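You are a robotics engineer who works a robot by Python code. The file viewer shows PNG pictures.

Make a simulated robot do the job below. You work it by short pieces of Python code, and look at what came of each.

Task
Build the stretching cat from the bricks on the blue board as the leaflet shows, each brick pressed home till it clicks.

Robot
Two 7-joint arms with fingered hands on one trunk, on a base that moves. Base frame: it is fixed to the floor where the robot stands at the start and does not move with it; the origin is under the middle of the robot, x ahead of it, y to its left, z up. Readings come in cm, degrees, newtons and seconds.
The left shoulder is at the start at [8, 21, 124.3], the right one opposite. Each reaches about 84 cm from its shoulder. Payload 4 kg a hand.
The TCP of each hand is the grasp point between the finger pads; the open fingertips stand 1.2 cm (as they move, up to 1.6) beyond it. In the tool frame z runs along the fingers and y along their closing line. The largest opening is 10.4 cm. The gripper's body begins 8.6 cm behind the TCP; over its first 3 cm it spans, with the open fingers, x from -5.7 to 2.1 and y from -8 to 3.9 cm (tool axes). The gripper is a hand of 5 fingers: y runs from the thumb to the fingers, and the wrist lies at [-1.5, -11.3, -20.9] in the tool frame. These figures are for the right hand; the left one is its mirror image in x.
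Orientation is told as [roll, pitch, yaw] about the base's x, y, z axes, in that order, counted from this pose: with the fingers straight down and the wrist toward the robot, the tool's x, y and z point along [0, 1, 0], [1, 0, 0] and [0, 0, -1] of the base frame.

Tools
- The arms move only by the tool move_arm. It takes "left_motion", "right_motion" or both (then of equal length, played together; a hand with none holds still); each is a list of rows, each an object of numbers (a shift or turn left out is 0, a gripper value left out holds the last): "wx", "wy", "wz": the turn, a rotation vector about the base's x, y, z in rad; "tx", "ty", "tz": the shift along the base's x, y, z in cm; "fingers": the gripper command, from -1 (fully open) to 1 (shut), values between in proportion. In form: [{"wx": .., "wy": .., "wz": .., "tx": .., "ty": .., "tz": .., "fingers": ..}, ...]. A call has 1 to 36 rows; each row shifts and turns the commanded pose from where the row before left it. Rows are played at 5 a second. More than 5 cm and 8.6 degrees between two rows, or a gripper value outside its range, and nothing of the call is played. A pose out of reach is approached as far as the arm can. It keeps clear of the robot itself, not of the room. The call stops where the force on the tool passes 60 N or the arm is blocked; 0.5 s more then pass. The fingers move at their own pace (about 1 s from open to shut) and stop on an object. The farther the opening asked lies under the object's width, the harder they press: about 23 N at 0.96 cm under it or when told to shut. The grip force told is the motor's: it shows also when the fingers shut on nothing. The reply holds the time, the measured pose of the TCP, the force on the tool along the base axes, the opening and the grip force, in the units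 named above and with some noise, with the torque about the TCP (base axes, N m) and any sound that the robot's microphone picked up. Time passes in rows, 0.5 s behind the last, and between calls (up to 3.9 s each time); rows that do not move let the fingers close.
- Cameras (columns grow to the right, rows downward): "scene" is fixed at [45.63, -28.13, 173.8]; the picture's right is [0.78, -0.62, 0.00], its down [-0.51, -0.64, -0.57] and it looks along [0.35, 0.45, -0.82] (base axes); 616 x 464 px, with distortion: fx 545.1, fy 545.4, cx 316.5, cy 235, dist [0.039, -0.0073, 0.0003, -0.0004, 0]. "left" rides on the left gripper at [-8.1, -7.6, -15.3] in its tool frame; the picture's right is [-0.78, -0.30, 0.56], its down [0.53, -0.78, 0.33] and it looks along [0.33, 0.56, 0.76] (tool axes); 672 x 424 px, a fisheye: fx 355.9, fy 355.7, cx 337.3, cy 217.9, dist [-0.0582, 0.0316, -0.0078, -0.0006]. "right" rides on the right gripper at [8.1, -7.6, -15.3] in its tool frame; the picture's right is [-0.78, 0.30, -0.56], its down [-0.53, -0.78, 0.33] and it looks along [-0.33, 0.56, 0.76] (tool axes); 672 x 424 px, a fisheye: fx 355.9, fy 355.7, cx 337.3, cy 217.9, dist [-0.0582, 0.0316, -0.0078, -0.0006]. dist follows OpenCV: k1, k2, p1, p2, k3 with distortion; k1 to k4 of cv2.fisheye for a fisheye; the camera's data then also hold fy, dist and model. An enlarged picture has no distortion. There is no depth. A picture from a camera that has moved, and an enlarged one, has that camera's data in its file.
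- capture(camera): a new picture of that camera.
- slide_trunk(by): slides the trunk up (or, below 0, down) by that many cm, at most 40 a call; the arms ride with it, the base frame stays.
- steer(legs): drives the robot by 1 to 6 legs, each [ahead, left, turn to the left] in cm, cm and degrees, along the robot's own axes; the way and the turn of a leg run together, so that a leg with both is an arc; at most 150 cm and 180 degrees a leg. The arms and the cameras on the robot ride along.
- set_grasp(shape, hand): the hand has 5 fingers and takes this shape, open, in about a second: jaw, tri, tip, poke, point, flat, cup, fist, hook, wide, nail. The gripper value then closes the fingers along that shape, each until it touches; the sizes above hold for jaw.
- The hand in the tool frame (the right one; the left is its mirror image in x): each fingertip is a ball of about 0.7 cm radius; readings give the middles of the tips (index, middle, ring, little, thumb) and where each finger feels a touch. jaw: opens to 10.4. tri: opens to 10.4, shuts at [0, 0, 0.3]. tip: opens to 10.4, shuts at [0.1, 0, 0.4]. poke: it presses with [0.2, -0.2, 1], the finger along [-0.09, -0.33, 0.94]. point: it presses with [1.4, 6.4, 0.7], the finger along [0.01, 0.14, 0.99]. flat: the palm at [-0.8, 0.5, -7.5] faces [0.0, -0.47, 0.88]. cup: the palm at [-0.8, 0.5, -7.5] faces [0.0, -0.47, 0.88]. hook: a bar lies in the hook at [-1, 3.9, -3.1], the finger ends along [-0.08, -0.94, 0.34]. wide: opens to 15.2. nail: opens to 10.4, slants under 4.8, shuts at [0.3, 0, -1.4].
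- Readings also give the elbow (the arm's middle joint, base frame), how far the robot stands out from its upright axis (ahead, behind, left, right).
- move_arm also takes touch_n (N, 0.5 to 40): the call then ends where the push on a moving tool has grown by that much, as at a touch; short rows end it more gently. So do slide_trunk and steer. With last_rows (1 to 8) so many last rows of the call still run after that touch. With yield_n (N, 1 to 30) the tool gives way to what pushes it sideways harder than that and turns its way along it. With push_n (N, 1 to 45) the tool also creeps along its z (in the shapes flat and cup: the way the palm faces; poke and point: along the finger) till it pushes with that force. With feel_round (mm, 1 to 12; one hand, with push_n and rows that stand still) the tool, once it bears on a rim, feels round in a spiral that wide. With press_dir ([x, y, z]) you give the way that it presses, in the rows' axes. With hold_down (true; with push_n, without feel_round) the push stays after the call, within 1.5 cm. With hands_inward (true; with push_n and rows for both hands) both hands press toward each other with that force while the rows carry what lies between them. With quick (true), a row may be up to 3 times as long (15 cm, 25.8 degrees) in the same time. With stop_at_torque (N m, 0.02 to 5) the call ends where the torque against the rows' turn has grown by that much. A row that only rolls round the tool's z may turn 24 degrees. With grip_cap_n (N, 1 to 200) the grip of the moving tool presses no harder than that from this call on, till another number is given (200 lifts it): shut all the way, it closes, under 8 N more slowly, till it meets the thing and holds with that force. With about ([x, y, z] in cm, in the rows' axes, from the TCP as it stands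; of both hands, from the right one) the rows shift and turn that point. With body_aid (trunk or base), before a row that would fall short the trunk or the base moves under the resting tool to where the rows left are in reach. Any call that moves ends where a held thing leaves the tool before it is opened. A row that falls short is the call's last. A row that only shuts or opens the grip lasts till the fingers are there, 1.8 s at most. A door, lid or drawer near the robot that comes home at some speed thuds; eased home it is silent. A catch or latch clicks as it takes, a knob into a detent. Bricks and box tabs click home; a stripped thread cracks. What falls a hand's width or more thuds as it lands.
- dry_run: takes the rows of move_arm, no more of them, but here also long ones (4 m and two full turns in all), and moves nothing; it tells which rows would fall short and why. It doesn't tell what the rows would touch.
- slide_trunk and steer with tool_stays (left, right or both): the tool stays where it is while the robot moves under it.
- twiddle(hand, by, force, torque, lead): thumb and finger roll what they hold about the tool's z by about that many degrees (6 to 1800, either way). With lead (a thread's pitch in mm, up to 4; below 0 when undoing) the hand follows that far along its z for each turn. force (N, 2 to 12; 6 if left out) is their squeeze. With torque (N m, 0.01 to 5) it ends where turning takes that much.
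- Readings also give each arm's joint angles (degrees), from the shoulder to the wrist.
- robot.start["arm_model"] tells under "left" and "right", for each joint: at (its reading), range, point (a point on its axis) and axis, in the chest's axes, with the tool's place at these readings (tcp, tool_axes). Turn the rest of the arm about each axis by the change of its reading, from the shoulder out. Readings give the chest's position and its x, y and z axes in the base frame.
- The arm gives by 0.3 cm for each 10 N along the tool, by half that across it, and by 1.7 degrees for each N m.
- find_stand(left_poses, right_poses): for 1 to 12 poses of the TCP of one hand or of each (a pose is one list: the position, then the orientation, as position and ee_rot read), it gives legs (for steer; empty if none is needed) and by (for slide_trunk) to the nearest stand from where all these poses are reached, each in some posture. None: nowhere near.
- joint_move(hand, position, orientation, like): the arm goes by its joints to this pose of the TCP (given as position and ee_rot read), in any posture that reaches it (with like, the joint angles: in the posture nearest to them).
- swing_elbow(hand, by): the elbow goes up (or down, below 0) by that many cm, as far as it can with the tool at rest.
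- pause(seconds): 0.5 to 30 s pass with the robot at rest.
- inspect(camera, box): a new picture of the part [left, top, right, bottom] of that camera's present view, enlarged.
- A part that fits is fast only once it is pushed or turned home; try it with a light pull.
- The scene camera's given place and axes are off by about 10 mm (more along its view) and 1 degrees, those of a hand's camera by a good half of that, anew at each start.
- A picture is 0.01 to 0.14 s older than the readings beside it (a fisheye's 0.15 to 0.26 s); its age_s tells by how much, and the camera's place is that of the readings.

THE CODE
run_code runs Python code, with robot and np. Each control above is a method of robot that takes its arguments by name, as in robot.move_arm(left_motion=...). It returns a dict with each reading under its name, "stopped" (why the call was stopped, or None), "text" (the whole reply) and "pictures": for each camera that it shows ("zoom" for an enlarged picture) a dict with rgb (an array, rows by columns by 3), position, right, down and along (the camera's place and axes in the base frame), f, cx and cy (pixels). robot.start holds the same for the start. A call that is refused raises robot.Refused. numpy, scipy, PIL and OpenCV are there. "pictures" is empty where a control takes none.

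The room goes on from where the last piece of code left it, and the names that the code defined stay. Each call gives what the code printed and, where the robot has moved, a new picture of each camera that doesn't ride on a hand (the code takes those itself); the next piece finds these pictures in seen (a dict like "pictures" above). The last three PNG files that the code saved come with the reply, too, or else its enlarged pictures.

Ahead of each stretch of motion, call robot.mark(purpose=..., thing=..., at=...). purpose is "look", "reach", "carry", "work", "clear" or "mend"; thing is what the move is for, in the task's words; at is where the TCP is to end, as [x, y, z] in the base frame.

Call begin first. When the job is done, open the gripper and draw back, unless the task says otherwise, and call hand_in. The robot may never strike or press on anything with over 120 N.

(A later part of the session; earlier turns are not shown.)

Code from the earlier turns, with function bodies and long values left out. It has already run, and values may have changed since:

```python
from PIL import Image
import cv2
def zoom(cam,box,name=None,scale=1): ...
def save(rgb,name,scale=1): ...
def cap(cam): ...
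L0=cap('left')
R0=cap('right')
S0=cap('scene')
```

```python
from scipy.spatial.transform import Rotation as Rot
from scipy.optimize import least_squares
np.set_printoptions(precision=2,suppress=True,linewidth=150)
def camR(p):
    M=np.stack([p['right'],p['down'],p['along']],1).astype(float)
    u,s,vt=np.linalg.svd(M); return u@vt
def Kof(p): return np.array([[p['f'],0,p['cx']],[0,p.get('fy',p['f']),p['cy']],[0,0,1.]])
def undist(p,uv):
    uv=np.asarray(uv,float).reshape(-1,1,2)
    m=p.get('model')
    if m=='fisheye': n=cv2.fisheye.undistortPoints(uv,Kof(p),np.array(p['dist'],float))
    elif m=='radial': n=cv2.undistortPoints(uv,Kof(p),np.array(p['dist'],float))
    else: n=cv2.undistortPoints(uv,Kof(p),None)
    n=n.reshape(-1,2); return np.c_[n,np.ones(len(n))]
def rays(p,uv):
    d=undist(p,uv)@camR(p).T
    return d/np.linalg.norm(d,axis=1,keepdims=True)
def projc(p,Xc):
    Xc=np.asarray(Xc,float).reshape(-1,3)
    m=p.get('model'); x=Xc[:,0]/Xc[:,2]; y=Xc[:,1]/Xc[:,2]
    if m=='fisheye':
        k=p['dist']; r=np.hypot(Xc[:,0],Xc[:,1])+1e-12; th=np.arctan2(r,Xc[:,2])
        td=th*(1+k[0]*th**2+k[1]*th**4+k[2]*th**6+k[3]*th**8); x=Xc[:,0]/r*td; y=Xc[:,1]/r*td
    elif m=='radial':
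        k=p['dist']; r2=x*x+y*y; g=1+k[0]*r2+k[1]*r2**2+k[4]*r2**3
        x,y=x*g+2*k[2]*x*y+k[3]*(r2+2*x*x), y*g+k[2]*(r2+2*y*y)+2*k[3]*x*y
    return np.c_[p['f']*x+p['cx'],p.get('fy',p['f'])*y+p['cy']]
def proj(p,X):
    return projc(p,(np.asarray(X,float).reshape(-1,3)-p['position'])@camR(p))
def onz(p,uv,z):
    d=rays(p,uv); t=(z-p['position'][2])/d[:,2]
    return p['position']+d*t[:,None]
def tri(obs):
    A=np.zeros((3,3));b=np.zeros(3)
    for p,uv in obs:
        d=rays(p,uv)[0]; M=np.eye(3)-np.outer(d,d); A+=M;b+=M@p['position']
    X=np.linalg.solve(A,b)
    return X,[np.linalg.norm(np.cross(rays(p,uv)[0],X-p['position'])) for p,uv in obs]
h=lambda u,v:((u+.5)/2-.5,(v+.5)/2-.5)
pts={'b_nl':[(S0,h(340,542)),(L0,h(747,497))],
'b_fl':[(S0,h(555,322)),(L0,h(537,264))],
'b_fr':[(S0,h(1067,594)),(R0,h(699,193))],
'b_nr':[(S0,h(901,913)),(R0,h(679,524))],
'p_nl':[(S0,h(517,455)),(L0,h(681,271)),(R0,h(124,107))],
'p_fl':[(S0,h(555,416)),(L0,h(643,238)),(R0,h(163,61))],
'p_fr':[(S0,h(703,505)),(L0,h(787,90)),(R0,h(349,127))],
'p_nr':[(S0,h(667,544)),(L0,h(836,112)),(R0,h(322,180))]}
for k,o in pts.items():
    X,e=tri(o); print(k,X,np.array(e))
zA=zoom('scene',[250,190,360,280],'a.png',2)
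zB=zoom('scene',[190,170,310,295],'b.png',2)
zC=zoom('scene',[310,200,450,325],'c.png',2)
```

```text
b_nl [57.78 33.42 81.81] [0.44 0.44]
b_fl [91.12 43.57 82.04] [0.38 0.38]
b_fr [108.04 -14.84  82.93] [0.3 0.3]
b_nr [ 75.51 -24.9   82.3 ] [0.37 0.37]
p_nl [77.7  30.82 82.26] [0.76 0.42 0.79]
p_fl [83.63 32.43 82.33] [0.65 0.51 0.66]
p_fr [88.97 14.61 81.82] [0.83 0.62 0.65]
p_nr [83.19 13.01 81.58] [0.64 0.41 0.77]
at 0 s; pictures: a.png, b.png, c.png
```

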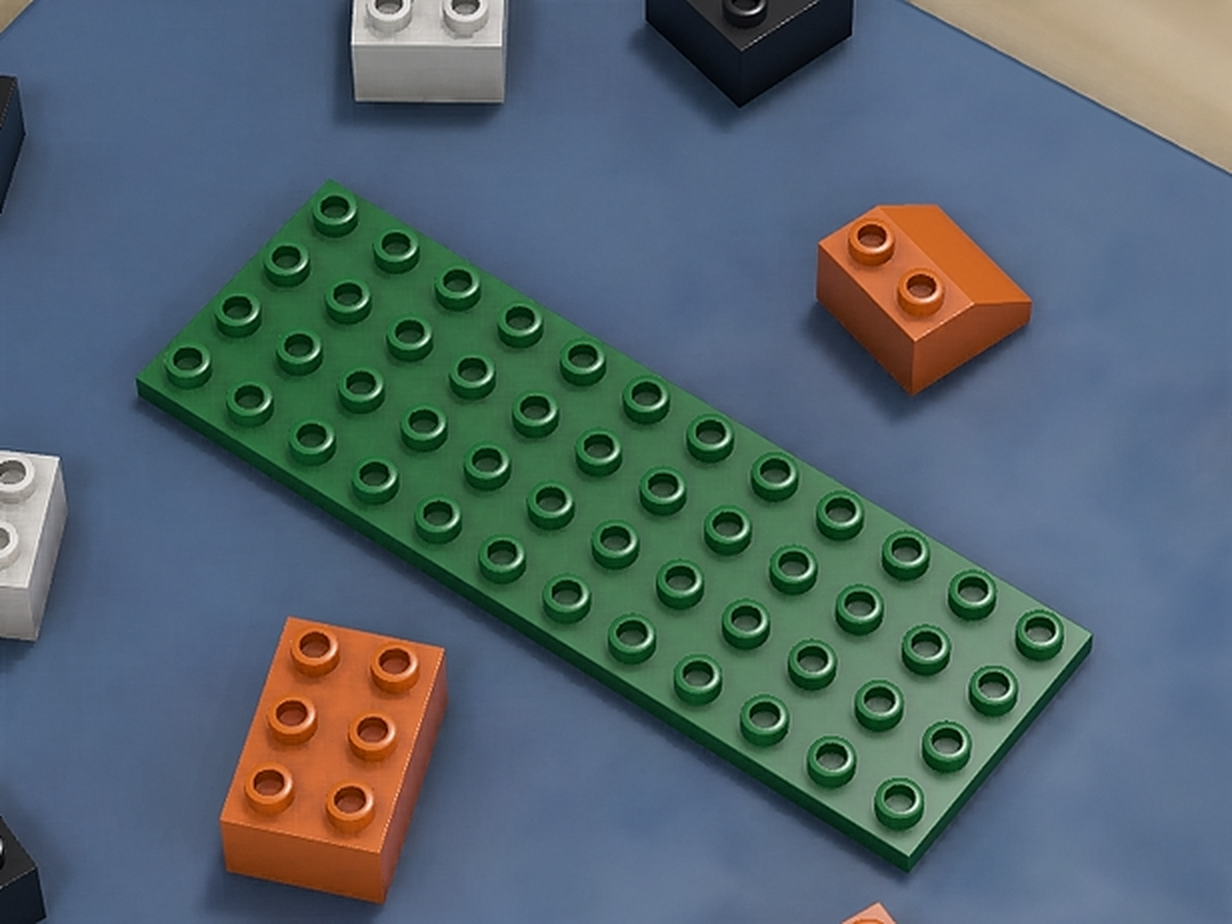

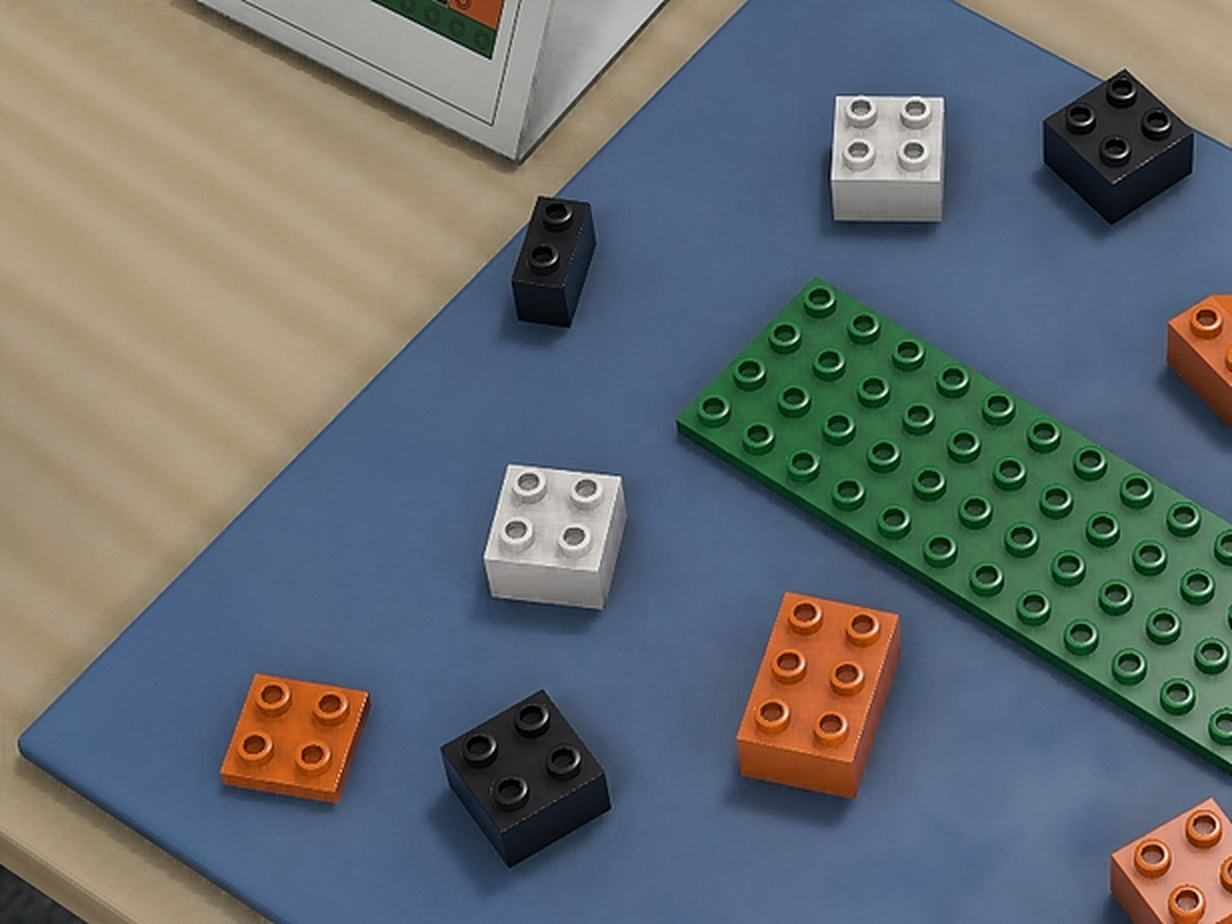

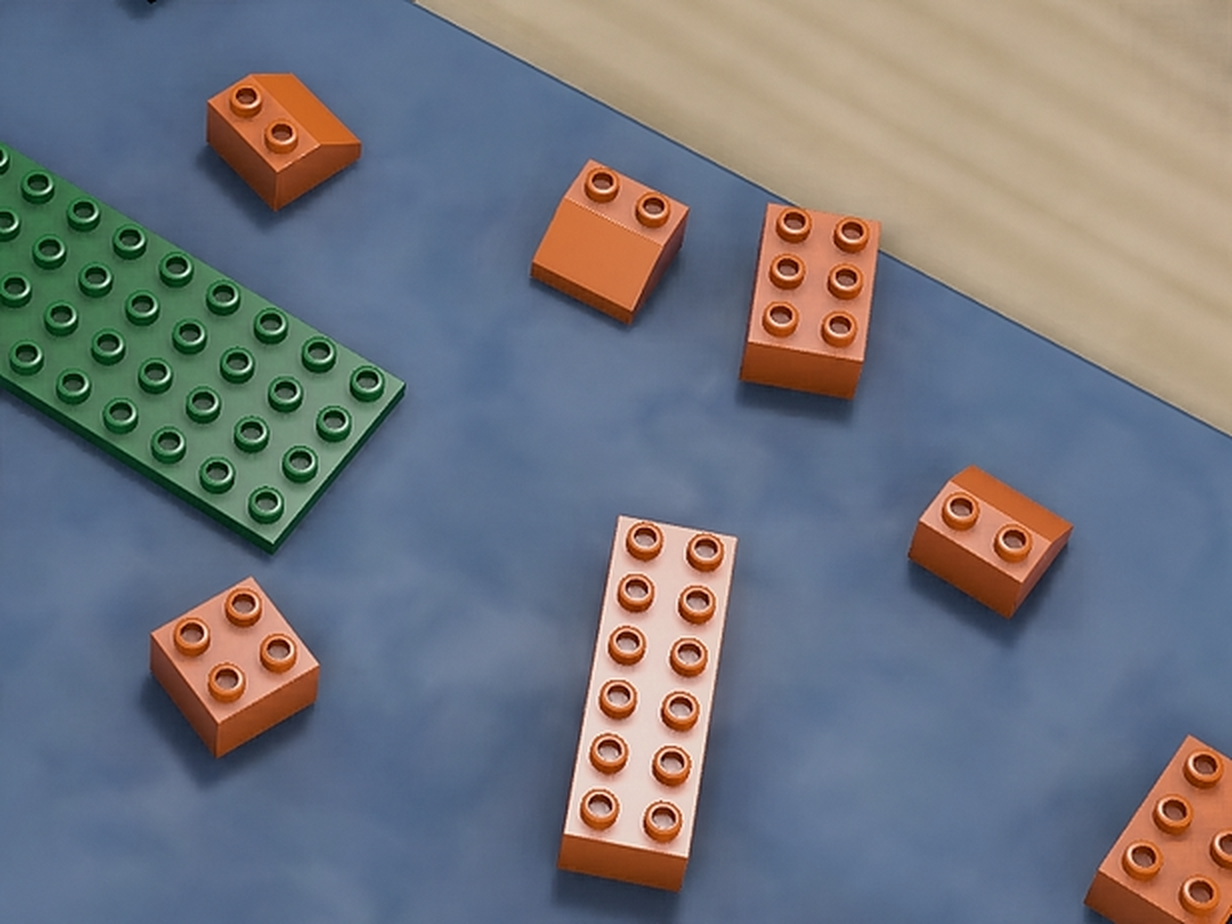

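```python
src=r'''
from scipy.ndimage import map_coordinates, gaussian_filter
G=dict(P=1.6,H=1.92,ro=0.47,ri=0.28,sh=0.45,gap=0.01,lip=0.45,hp=0.96,hb=0.6)
def TT(R=np.eye(3),t=(0,0,0)):
    T=np.eye(4);T[:3,:3]=R;T[:3,3]=t;return T
def Tz(x,y,z,yaw): return TT(Rot.from_euler('z',yaw,degrees=True).as_matrix(),(x,y,z))
def dT(v): return TT(Rot.from_rotvec(np.radians(v[3:6])).as_matrix(),v[:3])
inv=np.linalg.inv
def app(T,X): return np.asarray(X)@T[:3,:3].T+T[:3,3]
def yawof(T): return np.degrees(np.arctan2(T[1,0],T[0,0]))
# part frame: origin at middle of the bottom, x along the length (slope falls toward +x)
KINDS={'22':(2,2,'H'),'23':(3,2,'H'),'26':(6,2,'H'),'12':(1,2,'H'),'sl':(2,2,'H'),'pl':(2,2,'hp'),'base':(12,4,'hb')}
def shape(kind):
    nx,ny,hk=KINDS[kind];P=G['P'];H=G[hk];a=nx*P/2-G['gap'];b=ny*P/2-G['gap']
    prof=[(-a,0),(a,0),(a,H),(-a,H)] if kind!='sl' else [(-a,0),(a,0),(a,G['lip']),(0,H),(-a,H)]
    studs=[((i-(nx-1)/2)*P,(j-(ny-1)/2)*P,H) for i in range(nx) for j in range(ny) if not(kind=='sl' and i==1)]
    E=[];pl=[(np.array([0,1.,0]),b),(np.array([0,-1.,0]),b)]
    for i,(x,z) in enumerate(prof):
        x2,z2=prof[(i+1)%len(prof)]
        E+=[((x,-b,z),(x,b,z)),((x,-b,z),(x2,-b,z2)),((x,b,z),(x2,b,z2))]
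        n=np.array([z2-z,0,-(x2-x)]);n/=np.linalg.norm(n);pl.append((n,n@np.array([x,0,z])))
    return E,np.array(studs),pl
def samples(kind,step=0.16,nc=20):
    E,studs,pl=shape(kind);X=[];D=[];L=[]
    for p,q in E:
        p=np.array(p,float);q=np.array(q,float);l=np.linalg.norm(q-p);n=max(1,int((l-0.2)/step))
        s=0.1+(np.arange(n)+.5)/n*(l-0.2)
        X.append(p+np.outer(s,(q-p)/l));D.append(np.tile((q-p)/l,(n,1)))
        L+=[(0 if max(p[2],q[2])==0 else 1)]*n
    a=np.arange(nc)*2*np.pi/nc;c=np.c_[np.cos(a),np.sin(a),0*a];t=np.c_[-np.sin(a),np.cos(a),0*a]
    for s in studs:
        for r,z,l in((G['ro'],G['sh'],2),(G['ri'],G['sh'],3),(G['ro'],0,4)):
            X.append(s+c*r+[0,0,z]);D.append(t);L+=[l]*nc
    return np.vstack(X),np.vstack(D),np.array(L)
def hidden(X,C,parts,eps=0.02):
    hid=np.zeros(len(X),bool)
    for kind,T in parts:
        Ti=inv(T);x=app(Ti,X);d=app(Ti,C)-x;d/=np.linalg.norm(d,axis=1,keepdims=True)
        E,studs,pl=shape(kind);t0=np.zeros(len(X));t1=np.full(len(X),1e3)
        for n,o in pl:
            den=d@n;den=np.where(abs(den)<1e-9,1e-9,den);t=(o-eps-x@n)/den
            t1=np.where(den>0,np.minimum(t1,t),t1);t0=np.where(den<0,np.maximum(t0,t),t0)
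        hid|=t0<t1
        A=d[:,0]**2+d[:,1]**2+1e-12;dz=np.where(abs(d[:,2])<1e-9,1e-9,d[:,2])
        for s in studs:
            o=x-s;B=o[:,0]*d[:,0]+o[:,1]*d[:,1];Cc=o[:,0]**2+o[:,1]**2-(G['ro']-eps)**2;q=B*B-A*Cc
            sq=np.sqrt(np.maximum(q,0));za=(-eps-o[:,2])/dz;zb=(G['sh']-eps-o[:,2])/dz
            hid|=(q>0)&(np.maximum(np.maximum((-B-sq)/A,np.minimum(za,zb)),0)<np.minimum((-B+sq)/A,np.maximum(za,zb)))
    return hid
def Tcam(p): return TT(camR(p),p['position'])
def grads(p,sig=1.0):
    key='g%.2f'%sig
    if key not in p:
        im=(p['rgb'].astype(float)/255+0.02)**0.6*255
        p[key]=(gaussian_filter(im,(sig,sig,0),order=(0,1,0)).astype(np.float32),gaussian_filter(im,(sig,sig,0),order=(1,0,0)).astype(np.float32))
    return p[key]
def gnorm(p,uv,n,sig):
    gx,gy=grads(p,sig);u=uv[...,0].astype(np.float32);v=uv[...,1].astype(np.float32)
    a=cv2.remap(gx,u,v,cv2.INTER_LINEAR);b=cv2.remap(gy,u,v,cv2.INTER_LINEAR)
    gn=np.linalg.norm(a*n[...,0:1]+b*n[...,1:2],axis=-1);gt=np.linalg.norm(-a*n[...,1:2]+b*n[...,0:1],axis=-1)
    return gn,gt
def vis_samples(p,Tco,parts,occ=(),labels=(0,1,2,3,4),mask=None):
    """parts: [(kind,T in object frame)], Tco: object->camera"""
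    Xs=[];Ds=[];Ls=[];Ps=[]
    for i,(kind,T) in enumerate(parts):
        X,D,L=samples(kind);Xs.append(app(T,X));Ds.append(D@T[:3,:3].T);Ls.append(L);Ps.append(np.full(len(L),i))
    X=np.vstack(Xs);D=np.vstack(Ds);L=np.concatenate(Ls);Pi=np.concatenate(Ps)
    Xc=app(Tco,X);uv=projc(p,Xc);H,W=p['rgb'].shape[:2]
    k=(Xc[:,2]>1)&(uv[:,0]>4)&(uv[:,0]<W-5)&(uv[:,1]>4)&(uv[:,1]<H-5)&np.isin(L,labels)
    if mask is not None:
        k[k]=mask[uv[k,1].round().astype(int),uv[k,0].round().astype(int)]
    X,D,L,Pi=X[k],D[k],L[k],Pi[k]
    k=~hidden(X,inv(Tco)[:3,3],list(parts)+list(occ))
    return X[k],D[k],L[k],Pi[k]
def uvn(p,Tco,X,D):
    uv=projc(p,app(Tco,X));t=projc(p,app(Tco,X+0.01*D))-uv;t/=np.linalg.norm(t,axis=1,keepdims=True)+1e-12
    return uv,np.c_[-t[:,1],t[:,0]]
def match(p,Tco,X,D,Rcm,sig=1.0,thr=1.5):
    uv,n=uvn(p,Tco,X,D);ppc=p['f']/np.linalg.norm(app(Tco,X).mean(0));R=max(2.0,Rcm*ppc)
    s=np.arange(-R-1,R+1.01,0.5);U=uv[:,None]+s[None,:,None]*n[:,None]
    gn,gt=gnorm(p,U,np.repeat(n[:,None],len(s),1),sig)
    pk=(gn[:,1:-1]>=gn[:,:-2])&(gn[:,1:-1]>gn[:,2:])&(gn[:,1:-1]>thr)&(gn[:,1:-1]>1.5*gt[:,1:-1])
    sc=pk*np.sqrt(gn[:,1:-1])*np.exp(-0.5*(s[1:-1]/(0.6*R))**2);j=sc.argmax(1)+1;i=np.arange(len(X));ok=sc.max(1)>0
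    a,b,c=gn[i,j-1],gn[i,j],gn[i,j+1];off=s[j]+0.5*np.clip(0.5*(a-c)/np.minimum(a-2*b+c,-1e-6),-1,1)
    return ok,uv+off[:,None]*n,n,np.minimum(1,b/6.),ppc
def score(p,Tco,X,D,sig):
    uv,n=uvn(p,Tco,X,D);gn,gt=gnorm(p,uv[None],n[None],sig);return np.sqrt(np.maximum(gn-gt,0)).mean()
def refine(p,Tco,parts,dof=(0,1,2,3,4,5),occ=(),Rs=(0.15,0.1,0.07,0.05,0.04),sig=1.0,prior=None,mask=None,labels=(0,1,2,3,4),piv=(0,0,0)):
    T0=Tco.copy();dof=list(dof);x=np.zeros(len(dof));Pv=TT(t=piv);Pi=inv(Pv)
    def mk(x):
        v=np.zeros(6);v[dof]=x;return T0@Pv@dT(v)@Pi
    for R in Rs:
        T=mk(x);X,D,L,_=vis_samples(p,T,parts,occ,labels,mask);ok,q,n,w,ppc=match(p,T,X,D,R,sig)
        Xo,q,n,w=X[ok],q[ok],n[ok],w[ok];s=max(0.5,R*ppc*0.25)
        def f(x):
            r=((projc(p,app(mk(x),Xo))-q)*n).sum(1)/s
            r=w*np.sign(r)*np.sqrt(np.log1p(r*r))
            return r if prior is None else np.r_[r,x/np.asarray(prior)[dof]]
        x=least_squares(f,x,method='lm',max_nfev=100).x
    T=mk(x);r=((projc(p,app(T,Xo))-q)*n).sum(1)
    return T,dict(n=len(X),inl=float((abs(r)<max(1,0.025*ppc)).sum()/len(X)),med=float(np.median(abs(r))/ppc),X=Xo,q=q,nn=n,w=w,r=r,L=L[ok],ppc=ppc)
def overlay(p,items,name=None,scale=2,occ=()):
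    im=cv2.resize(p['rgb'],None,fx=scale,fy=scale,interpolation=cv2.INTER_CUBIC)
    for k,(Tco,parts) in enumerate(items):
        X,D,L,_=vis_samples(p,Tco,parts,occ)
        for u in (projc(p,app(Tco,X))+.5)*scale-.5: cv2.circle(im,(int(round(u[0])),int(round(u[1]))),1,[(0,255,255),(255,0,255),(255,255,0)][k%3],-1)
    if name: Image.fromarray(im).save(name)
    return im
'''
open('fit.py','w').write(src);exec(src)
# plate from its stud centres in zA
obj=np.array([[-8.8,2.4,0],[-8.8,-2.4,0],[8.8,2.4,0],[8.8,-2.4,0]])+[0,0,G['hb']+G['sh']]
img=np.array([h(335,209),h(187,361),h(1039,631),h(898,799)])
ok,rv,tv=cv2.solvePnP(obj,img,Kof(zA),None,flags=cv2.SOLVEPNP_IPPE)
Tco=TT(cv2.Rodrigues(rv)[0],tv.ravel())
Tco,info=refine(zA,Tco,[('base',np.eye(4))],labels=(1,2,3,4))
W=Tcam(zA)@Tco;print(W,yawof(W),info['inl'],info['med'])
overlay(zA,[(Tco,[('base',np.eye(4))])],'a.png');
```

```text
[[ 0.27  0.96  0.01 82.93]
 [-0.96  0.27 -0.   22.86]
 [-0.01 -0.01  1.   80.61]
 [ 0.    0.    0.    1.  ]] -74.35675401127682 0.9186585800927578 0.01172573133143357
at 0 s; pictures: a.png
```

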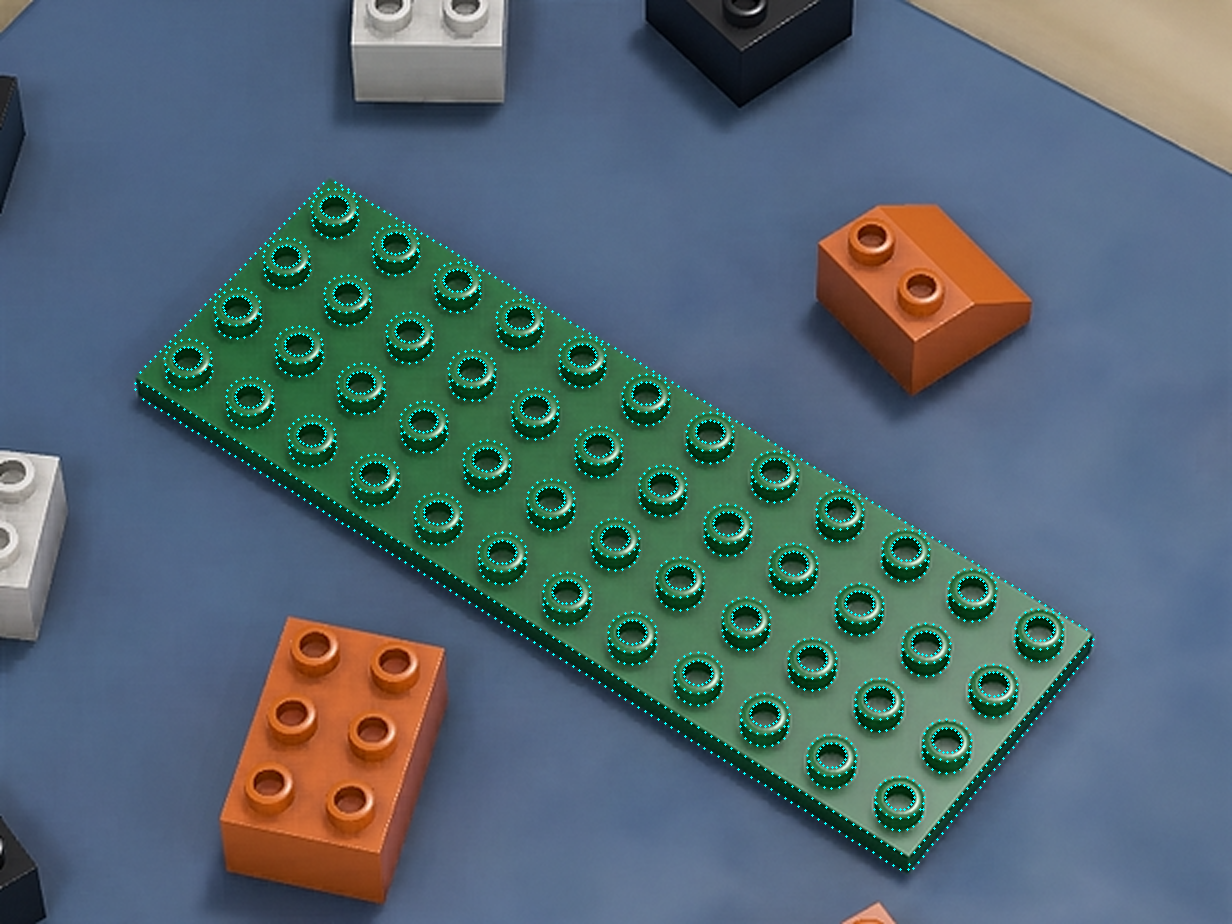

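```python
G['hb']=0.5
TP0=W.copy();TP0[:3,3]+=TP0[:3,2]*0.1
Tcp=inv(Tcam(zA))@TP0   # plate frame -> scene camera
init={'W1':('22',287,190),'W2':('22',242,241),'W3':('22',401,394),'W4':('22',453,409),
'K1':('22',318,188),'K2':('22',237,274),'K3':('22',418,341),'K12':('12',241,204),
'PL':('pl',206,269),'T1':('23',277,263),'T2':('23',406,239),'T3':('23',458,314),'LG':('26',384,294),
'O1':('22',329,289),'O2':('22',497,286),'O3':('22',466,371),'S1':('sl',335,217),'S2':('sl',379,232),'S3':('sl',431,272)}
KIND={k:v[0] for k,v in init.items()}
def zoom_at(cam,u,v,w=104):
    Wd,Hd=(616,464) if cam=='scene' else (672,424)
    hh=w*Hd/Wd;u=np.clip(u,w/2,Wd-w/2);v=np.clip(v,hh/2,Hd-hh/2)
    return zoom(cam,[round(u-w/2),round(v-hh/2),round(u+w/2),round(v+hh/2)])
def coarse(p,Tco,parts,rng=0.6,st=0.15,yaws=(0,),sig=2.0,occ=(),mask=None):
    best=(-1,None);g=np.arange(-rng,rng+1e-6,st);sh=np.array([(a,b,0) for a in g for b in g])
    for yw in yaws:
        T=Tco@Tz(0,0,0,yw);X,D,L,_=vis_samples(p,T,parts,occ,mask=mask)
        if len(X)<20: continue
        if len(X)>600: k=np.linspace(0,len(X)-1,600).astype(int);X,D=X[k],D[k]
        uv,n=uvn(p,T,X,D);U=projc(p,app(T,(X[None]+sh[:,None]).reshape(-1,3))).reshape(len(sh),-1,2)
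        gn,gt=gnorm(p,U,np.repeat(n[None],len(sh),0),sig);s=np.sqrt(np.maximum(gn-gt,0)).mean(1);j=s.argmax()
        if s[j]>best[0]: best=(s[j],T@TT(t=sh[j]))
    return best[1],best[0]
def tile(ims,name,cols=5):
    while len(ims)%cols: ims=ims+[np.zeros_like(ims[0])]
    Image.fromarray(np.vstack([np.hstack(ims[i:i+cols]) for i in range(0,len(ims),cols)])).save(name)
ZS={};BP={};ims=[]
for k,(kind,u,v) in init.items():
    z=zoom_at('scene',u,v);ZS[k]=z
    Ti=inv(Tcp);d=Ti[:3,:3]@undist(S0,(u,v))[0];c=Ti[:3,3];hz=0.6 if kind=='pl' else 1.2;X=c+d*(hz-c[2])/d[2]
    T=Tcp@Tz(X[0],X[1],0,0);per={'22':90,'pl':90,'sl':360}.get(kind,180)
    T,s=coarse(z,T,[(kind,np.eye(4))],rng=0.7,st=0.1,yaws=np.arange(0,per,4 if kind!='26' else 2))
    T,info=refine(z,T,[(kind,np.eye(4))],dof=(0,1,5))
    BP[k]=inv(Tcp)@T;print(k,BP[k][:3,3],round(yawof(BP[k]),1),round(info['inl'],2),round(info['med'],3))
    im=overlay(z,[(T,[(kind,np.eye(4))])],scale=1.5);c=(projc(z,app(T,[0,0,1.]))[0]*1.5).astype(int)
    ims.append(np.pad(im,((150,150),(150,150),(0,0)))[c[1]:c[1]+300,c[0]:c[0]+300])
tile(ims,'a.png')
```

```text
W1 [-10.28   7.6    0.  ] 35.8 0.83 0.016
W2 [-9.45 -8.44  0.  ] 28.7 0.84 0.016
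W3 [ 32.76 -16.32   0.  ] 68.7 0.77 0.016
W4 [ 41.06 -13.48   0.  ] 11.3 0.83 0.017
K1 [-5.14 11.98  0.  ] 76.0 0.8 0.015
K2 [ -5.09 -14.79   0.  ] 71.5 0.78 0.013
K3 [30.32 -6.21  0.  ] 11.0 0.68 0.022
K12 [-15.71  -1.16   0.  ] 26.5 0.72 0.016
PL [-10.96 -17.33  -0.  ] 25.6 0.79 0.016
T1 [-0.46 -8.17  0.  ] 112.6 0.82 0.014
T2 [17.22 11.79  0.  ] 114.1 0.86 0.016
T3 [33.62  2.88  0.  ] 89.3 0.85 0.014
LG [20.23 -1.52 -0.  ] 113.7 0.71 0.017
O1 [11.03 -7.07  0.  ] 69.0 0.78 0.018
O2 [36.86 12.82  0.  ] 65.6 0.81 0.014
O3 [39.76 -6.18  0.  ] 82.9 0.77 0.015
S1 [2.14 8.04 0.  ] 74.0 0.73 0.018
S2 [11.67 10.2  -0.  ] -86.4 0.89 0.015
S3 [24.93  8.33  0.  ] 89.4 0.76 0.019
at 0 s; pictures: a.png
```

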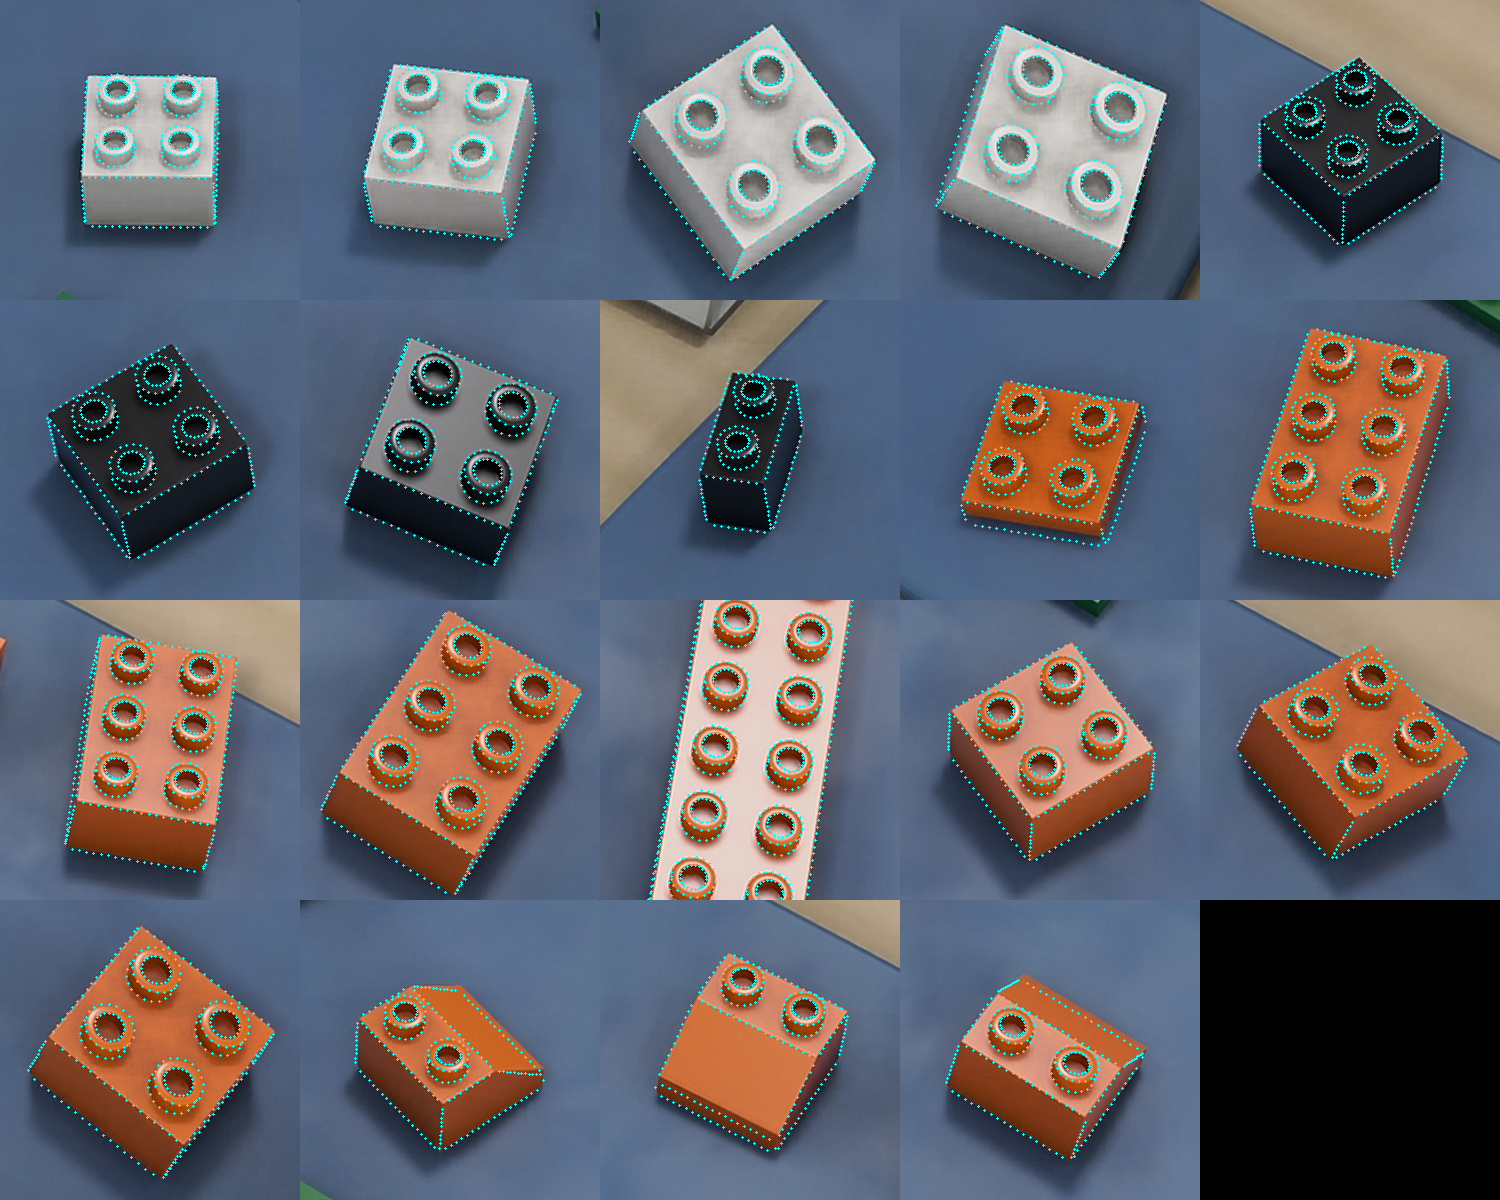

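```python
G.update(hp=0.64,lip=0.68,sh=0.38,ro=0.46)
def samples(kind,step=0.16,nc=20):
    E,studs,pl=shape(kind);X=[];D=[];L=[]
    for p,q in E:
        p=np.array(p,float);q=np.array(q,float);l=np.linalg.norm(q-p);n=max(2,int(round(l/1.6)*9)) if l>1.2 else 2
        s=0.1+(np.arange(n)+.5)/n*(l-0.2)
        X.append(p+np.outer(s,(q-p)/l));D.append(np.tile((q-p)/l,(n,1)))
        L+=[(0 if max(p[2],q[2])==0 else 1)]*n
    a=np.arange(nc)*2*np.pi/nc;c=np.c_[np.cos(a),np.sin(a),0*a];t=np.c_[-np.sin(a),np.cos(a),0*a]
    for s in studs:
        for r,z,l in((G['rt'],G['sh'],2),(G['ri'],G['sh'],3),(G['ro'],0,4)):
            X.append(s+c*r+[0,0,z]);D.append(t);L+=[l]*nc
    return np.vstack(X),np.vstack(D),np.array(L)
G['rt']=0.44
ZS['base']=zA;BP['base']=np.eye(4);KIND['base']='base'
names=list(init);gk=['H','ro','rt','ri','sh','gap','lip','hp','hb']
for k in ['PL','S1','S2','S3']:
    T,_=refine(ZS[k],Tcp@BP[k],[(KIND[k],np.eye(4))],dof=(0,1,5),Rs=(0.25,0.15,0.1,0.05));BP[k]=inv(Tcp)@T
for R in (0.12,0.08,0.06,0.05):
    M={}
    for k in ZS:
        kind=KIND[k];X,D,L=samples(kind);J=[]
        for g in gk:
            G[g]+=1e-3;J.append((samples(kind)[0]-X)/1e-3);G[g]-=1e-3
        J=np.stack(J,-1);T=Tcp@BP[k];v=~hidden(X,inv(T)[:3,3],[(kind,np.eye(4))]);X,D,J=X[v],D[v],J[v]
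        ok,q,n,w,ppc=match(ZS[k],T,X,D,R);M[k]=(X[ok],J[ok],q[ok],n[ok],w[ok])
    def f(x):
        Tc=Tcp@dT(x[:6]);r=[]
        for k,(X,J,q,n,w) in M.items():
            T=Tc@BP[k]
            if k!='base': i=15+3*names.index(k);T=T@Tz(x[i],x[i+1],0,x[i+2])
            e=((projc(ZS[k],app(T,X+J@x[6:15]))-q)*n).sum(1)/0.6;r.append(w*np.sign(e)*np.sqrt(np.log1p(e*e)))
        return np.concatenate(r)
    x=least_squares(f,np.zeros(15+3*19),method='lm',max_nfev=1500).x
    Tcp=Tcp@dT(x[:6])
    for i,g in enumerate(gk): G[g]+=x[6+i]
    for j,k in enumerate(names): i=15+3*j;BP[k]=BP[k]@Tz(x[i],x[i+1],0,x[i+2])
    W=Tcam(zA)@Tcp;print({k:round(v,3) for k,v in G.items()},W[:3,3],Rot.from_matrix(W[:3,:3]).as_euler('xyz',degrees=True))
for k in names: print(k,BP[k][:2,3],round(yawof(BP[k]),1))
```

```text
{'P': 1.6, 'H': np.float64(1.893), 'ro': np.float64(0.476), 'ri': np.float64(0.296), 'sh': np.float64(0.412), 'gap': np.float64(0.029), 'lip': np.float64(0.68), 'hp': np.float64(0.656), 'hb': np.float64(0.627), 'rt': np.float64(0.45)} [82.9  22.82 80.68] [ -0.45   0.24 -74.46]
{'P': 1.6, 'H': np.float64(1.892), 'ro': np.float64(0.476), 'ri': np.float64(0.296), 'sh': np.float64(0.416), 'gap': np.float64(0.029), 'lip': np.float64(0.681), 'hp': np.float64(0.629), 'hb': np.float64(0.629), 'rt': np.float64(0.455)} [82.89 22.8  80.7 ] [ -0.46   0.24 -74.45]
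{'P': 1.6, 'H': np.float64(1.892), 'ro': np.float64(0.476), 'ri': np.float64(0.296), 'sh': np.float64(0.417), 'gap': np.float64(0.029), 'lip': np.float64(0.681), 'hp': np.float64(0.616), 'hb': np.float64(0.629), 'rt': np.float64(0.456)} [82.89 22.8  80.71] [ -0.47   0.24 -74.45]
{'P': 1.6, 'H': np.float64(1.892), 'ro': np.float64(0.476), 'ri': np.float64(0.296), 'sh': np.float64(0.417), 'gap': np.float64(0.029), 'lip': np.float64(0.681), 'hp': np.float64(0.619), 'hb': np.float64(0.629), 'rt': np.float64(0.456)} [82.89 22.8  80.71] [ -0.47   0.24 -74.45]
W1 [-10.37   7.68] 35.6
W2 [-9.52 -8.35] 28.5
W3 [ 32.76 -16.22] 68.8
W4 [ 41.04 -13.38] 11.5
K1 [-5.21 12.06] 75.9
K2 [ -5.15 -14.7 ] 71.5
K3 [30.29 -6.13] 11.3
K12 [-15.8   -1.07] 26.4
PL [-11.14 -17.29] 25.5
T1 [-0.51 -8.07] 112.7
T2 [17.17 11.86] 114.1
T3 [33.58  2.95] 89.3
LG [20.19 -1.44] 113.8
O1 [10.99 -6.98] 69.0
O2 [36.8  12.86] 65.6
O3 [39.73 -6.1 ] 82.7
S1 [2.09 8.1 ] 73.7
S2 [11.63 10.26] -85.9
S3 [24.9   8.37] 88.4
at 0 s; pictures: none, as the robot has not moved
```

```python
G.update(H=1.905,hp=0.63,hb=0.63,gap=0.025)
TP_scene=Tcam(zA)@Tcp
loose=lambda: [(KIND[k],BP[k]) for k in BP]
def zoomX(cam,pic,X,w):
    u=proj(pic,X)[0];return zoom_at(cam,u[0],u[1],w)
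def pnp_init(p,obj,uv):
    n=undist(p,uv)[:,:2];ok,rv,tv=cv2.solvePnP(np.array(obj,float),n,np.eye(3),None,flags=cv2.SOLVEPNP_SQPNP);return TT(cv2.Rodrigues(rv)[0],tv.ravel())
pc=[[-9.6,-3.2,.63],[-9.6,3.2,.63],[9.6,3.2,.63],[9.6,-3.2,.63]]
zl=zoom('left',[280,0,520,215]);zr=zoom('right',[0,0,350,240])
res={}
for nm,z,p0,uv,ex in(('left',zl,L0,[h(681,271),h(643,238),h(787,90),h(836,112)],[('PL',h(768,388)),('LG',h(897,20))]),('right',zr,R0,[h(124,107),h(163,61),h(349,127),h(322,180)],[('W3',h(563,428)),('O2',h(652,173))])):
    obj=pc+[list(BP[k][:2,3])+[0.8 if k=='PL' else 2.0] for k,_ in ex];uv=uv+[e[1] for e in ex]
    T=inv(Tcam(z))@Tcam(p0)@pnp_init(p0,obj,uv)
    T,info=refine(z,T,loose(),Rs=(0.5,0.3,0.2,0.15,0.1,0.1))
    W=Tcam(z)@T;res[nm]=(z,T);print(nm,W[:3,3],Rot.from_matrix(W[:3,:3]).as_euler('xyz',degrees=True),info['inl'],info['med'],z['f'],z['along'])
    overlay(z,[(T,loose())],nm+'.png')
print(TP_scene[:3,3])
```

```text
Traceback (most recent call last):
  File "code9", line 13, in <module>
    T=inv(Tcam(z))@Tcam(p0)@pnp_init(p0,obj,uv)
                            ~~~~~~~~^^^^^^^^^^^
  File "code9", line 7, in pnp_init
    n=undist(p,uv)[:,:2];ok,rv,tv=cv2.solvePnP(np.array(obj,float),n,np.eye(3),None,flags=cv2.SOLVEPNP_SQPNP);return TT(cv2.Rodrigues(rv)[0],tv.ravel())
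                                  ~~~~~~~~~~~~^^^^^^^^^^^^^^^^^^^^^^^^^^^^^^^^^^^^^^^^^^^^^^^^^^^^^^^^^^^^^^^
cv2.error: OpenCV(4.12.0) /io/opencv/modules/calib3d/src/solvepnp.cpp:835: error: (-215:Assertion failed) ( (npoints >= 4) || (npoints == 3 && flags == SOLVEPNP_ITERATIVE && useExtrinsicGuess) || (npoints >= 3 && flags == SOLVEPNP_SQPNP) ) && npoints == std::max(ipoints.checkVector(2, CV_32F), ipoints.checkVector(2, CV_64F)) in function 'solvePnPGeneric'
at 0 s; pictures: 035_zoom.png, 036_zoom.png
```

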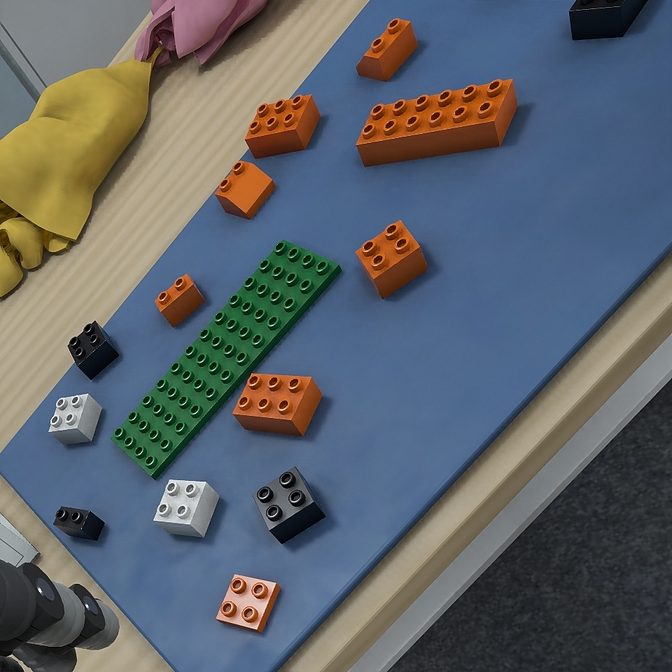

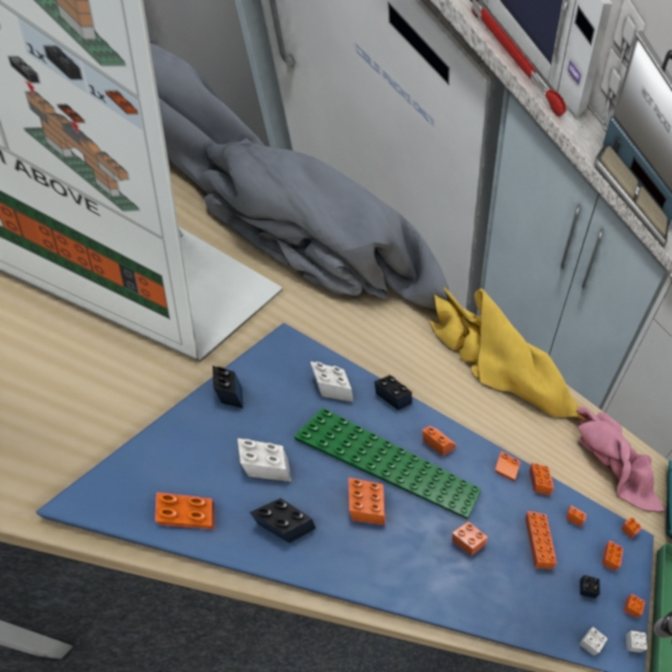

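```python
def pnp_init(p,obj,uv):
    n=np.ascontiguousarray(undist(p,uv)[:,:2]);ok,rv,tv=cv2.solvePnP(np.ascontiguousarray(np.array(obj,float)),n,np.eye(3),None,flags=cv2.SOLVEPNP_SQPNP);return TT(cv2.Rodrigues(rv)[0],tv.ravel())
def zoom_at(cam,u,v,w=104):
    Wd,Hd=(616,464) if cam=='scene' else (672,424)
    hh=w*Hd/Wd if cam=='scene' else w
    u=np.clip(u,w/2,Wd-w/2);v=np.clip(v,hh/2,Hd-hh/2)
    return zoom(cam,[round(u-w/2),round(v-hh/2),round(u+w/2),round(v+hh/2)])
zr=zoom('right',[40,10,260,170])
res={}
for nm,z,p0,uv,ex in(('left',zl,L0,[h(681,271),h(643,238),h(787,90),h(836,112)],[('PL',h(768,388)),('LG',h(897,20))]),('right',zr,R0,[h(124,107),h(163,61),h(349,127),h(322,180)],[('W3',h(563,428)),('O2',h(652,173))])):
    obj=pc+[list(BP[k][:2,3])+[0.8 if k=='PL' else 2.0] for k,_ in ex];uv=uv+[e[1] for e in ex]
    T=inv(Tcam(z))@Tcam(p0)@pnp_init(p0,obj,uv)
    T,info=refine(z,T,loose(),Rs=(0.5,0.3,0.2,0.15,0.1,0.1))
    W=Tcam(z)@T;res[nm]=(z,T);print(nm,W[:3,3],Rot.from_matrix(W[:3,:3]).as_euler('xyz',degrees=True),info['inl'],info['med'],z['f'],z['along'],z['cx'],z['cy'])
    overlay(z,[(T,loose())],nm+'.png')
print(TP_scene[:3,3])
```

```text
left [83.95 23.34 80.88] [  0.3    0.35 -74.53] 0.8576342947869807 0.02439654603544705 761.6 [ 0.56  0.33 -0.76] 145.8 652.8
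right [83.89 22.45 81.53] [  0.42   0.32 -74.7 ] 0.6685706324881583 0.04711184856436816 543.6 [ 0.55 -0.34 -0.76] 793.0 650.8
[82.89 22.8  80.71]
at 0 s; pictures: left.png, right.png
```

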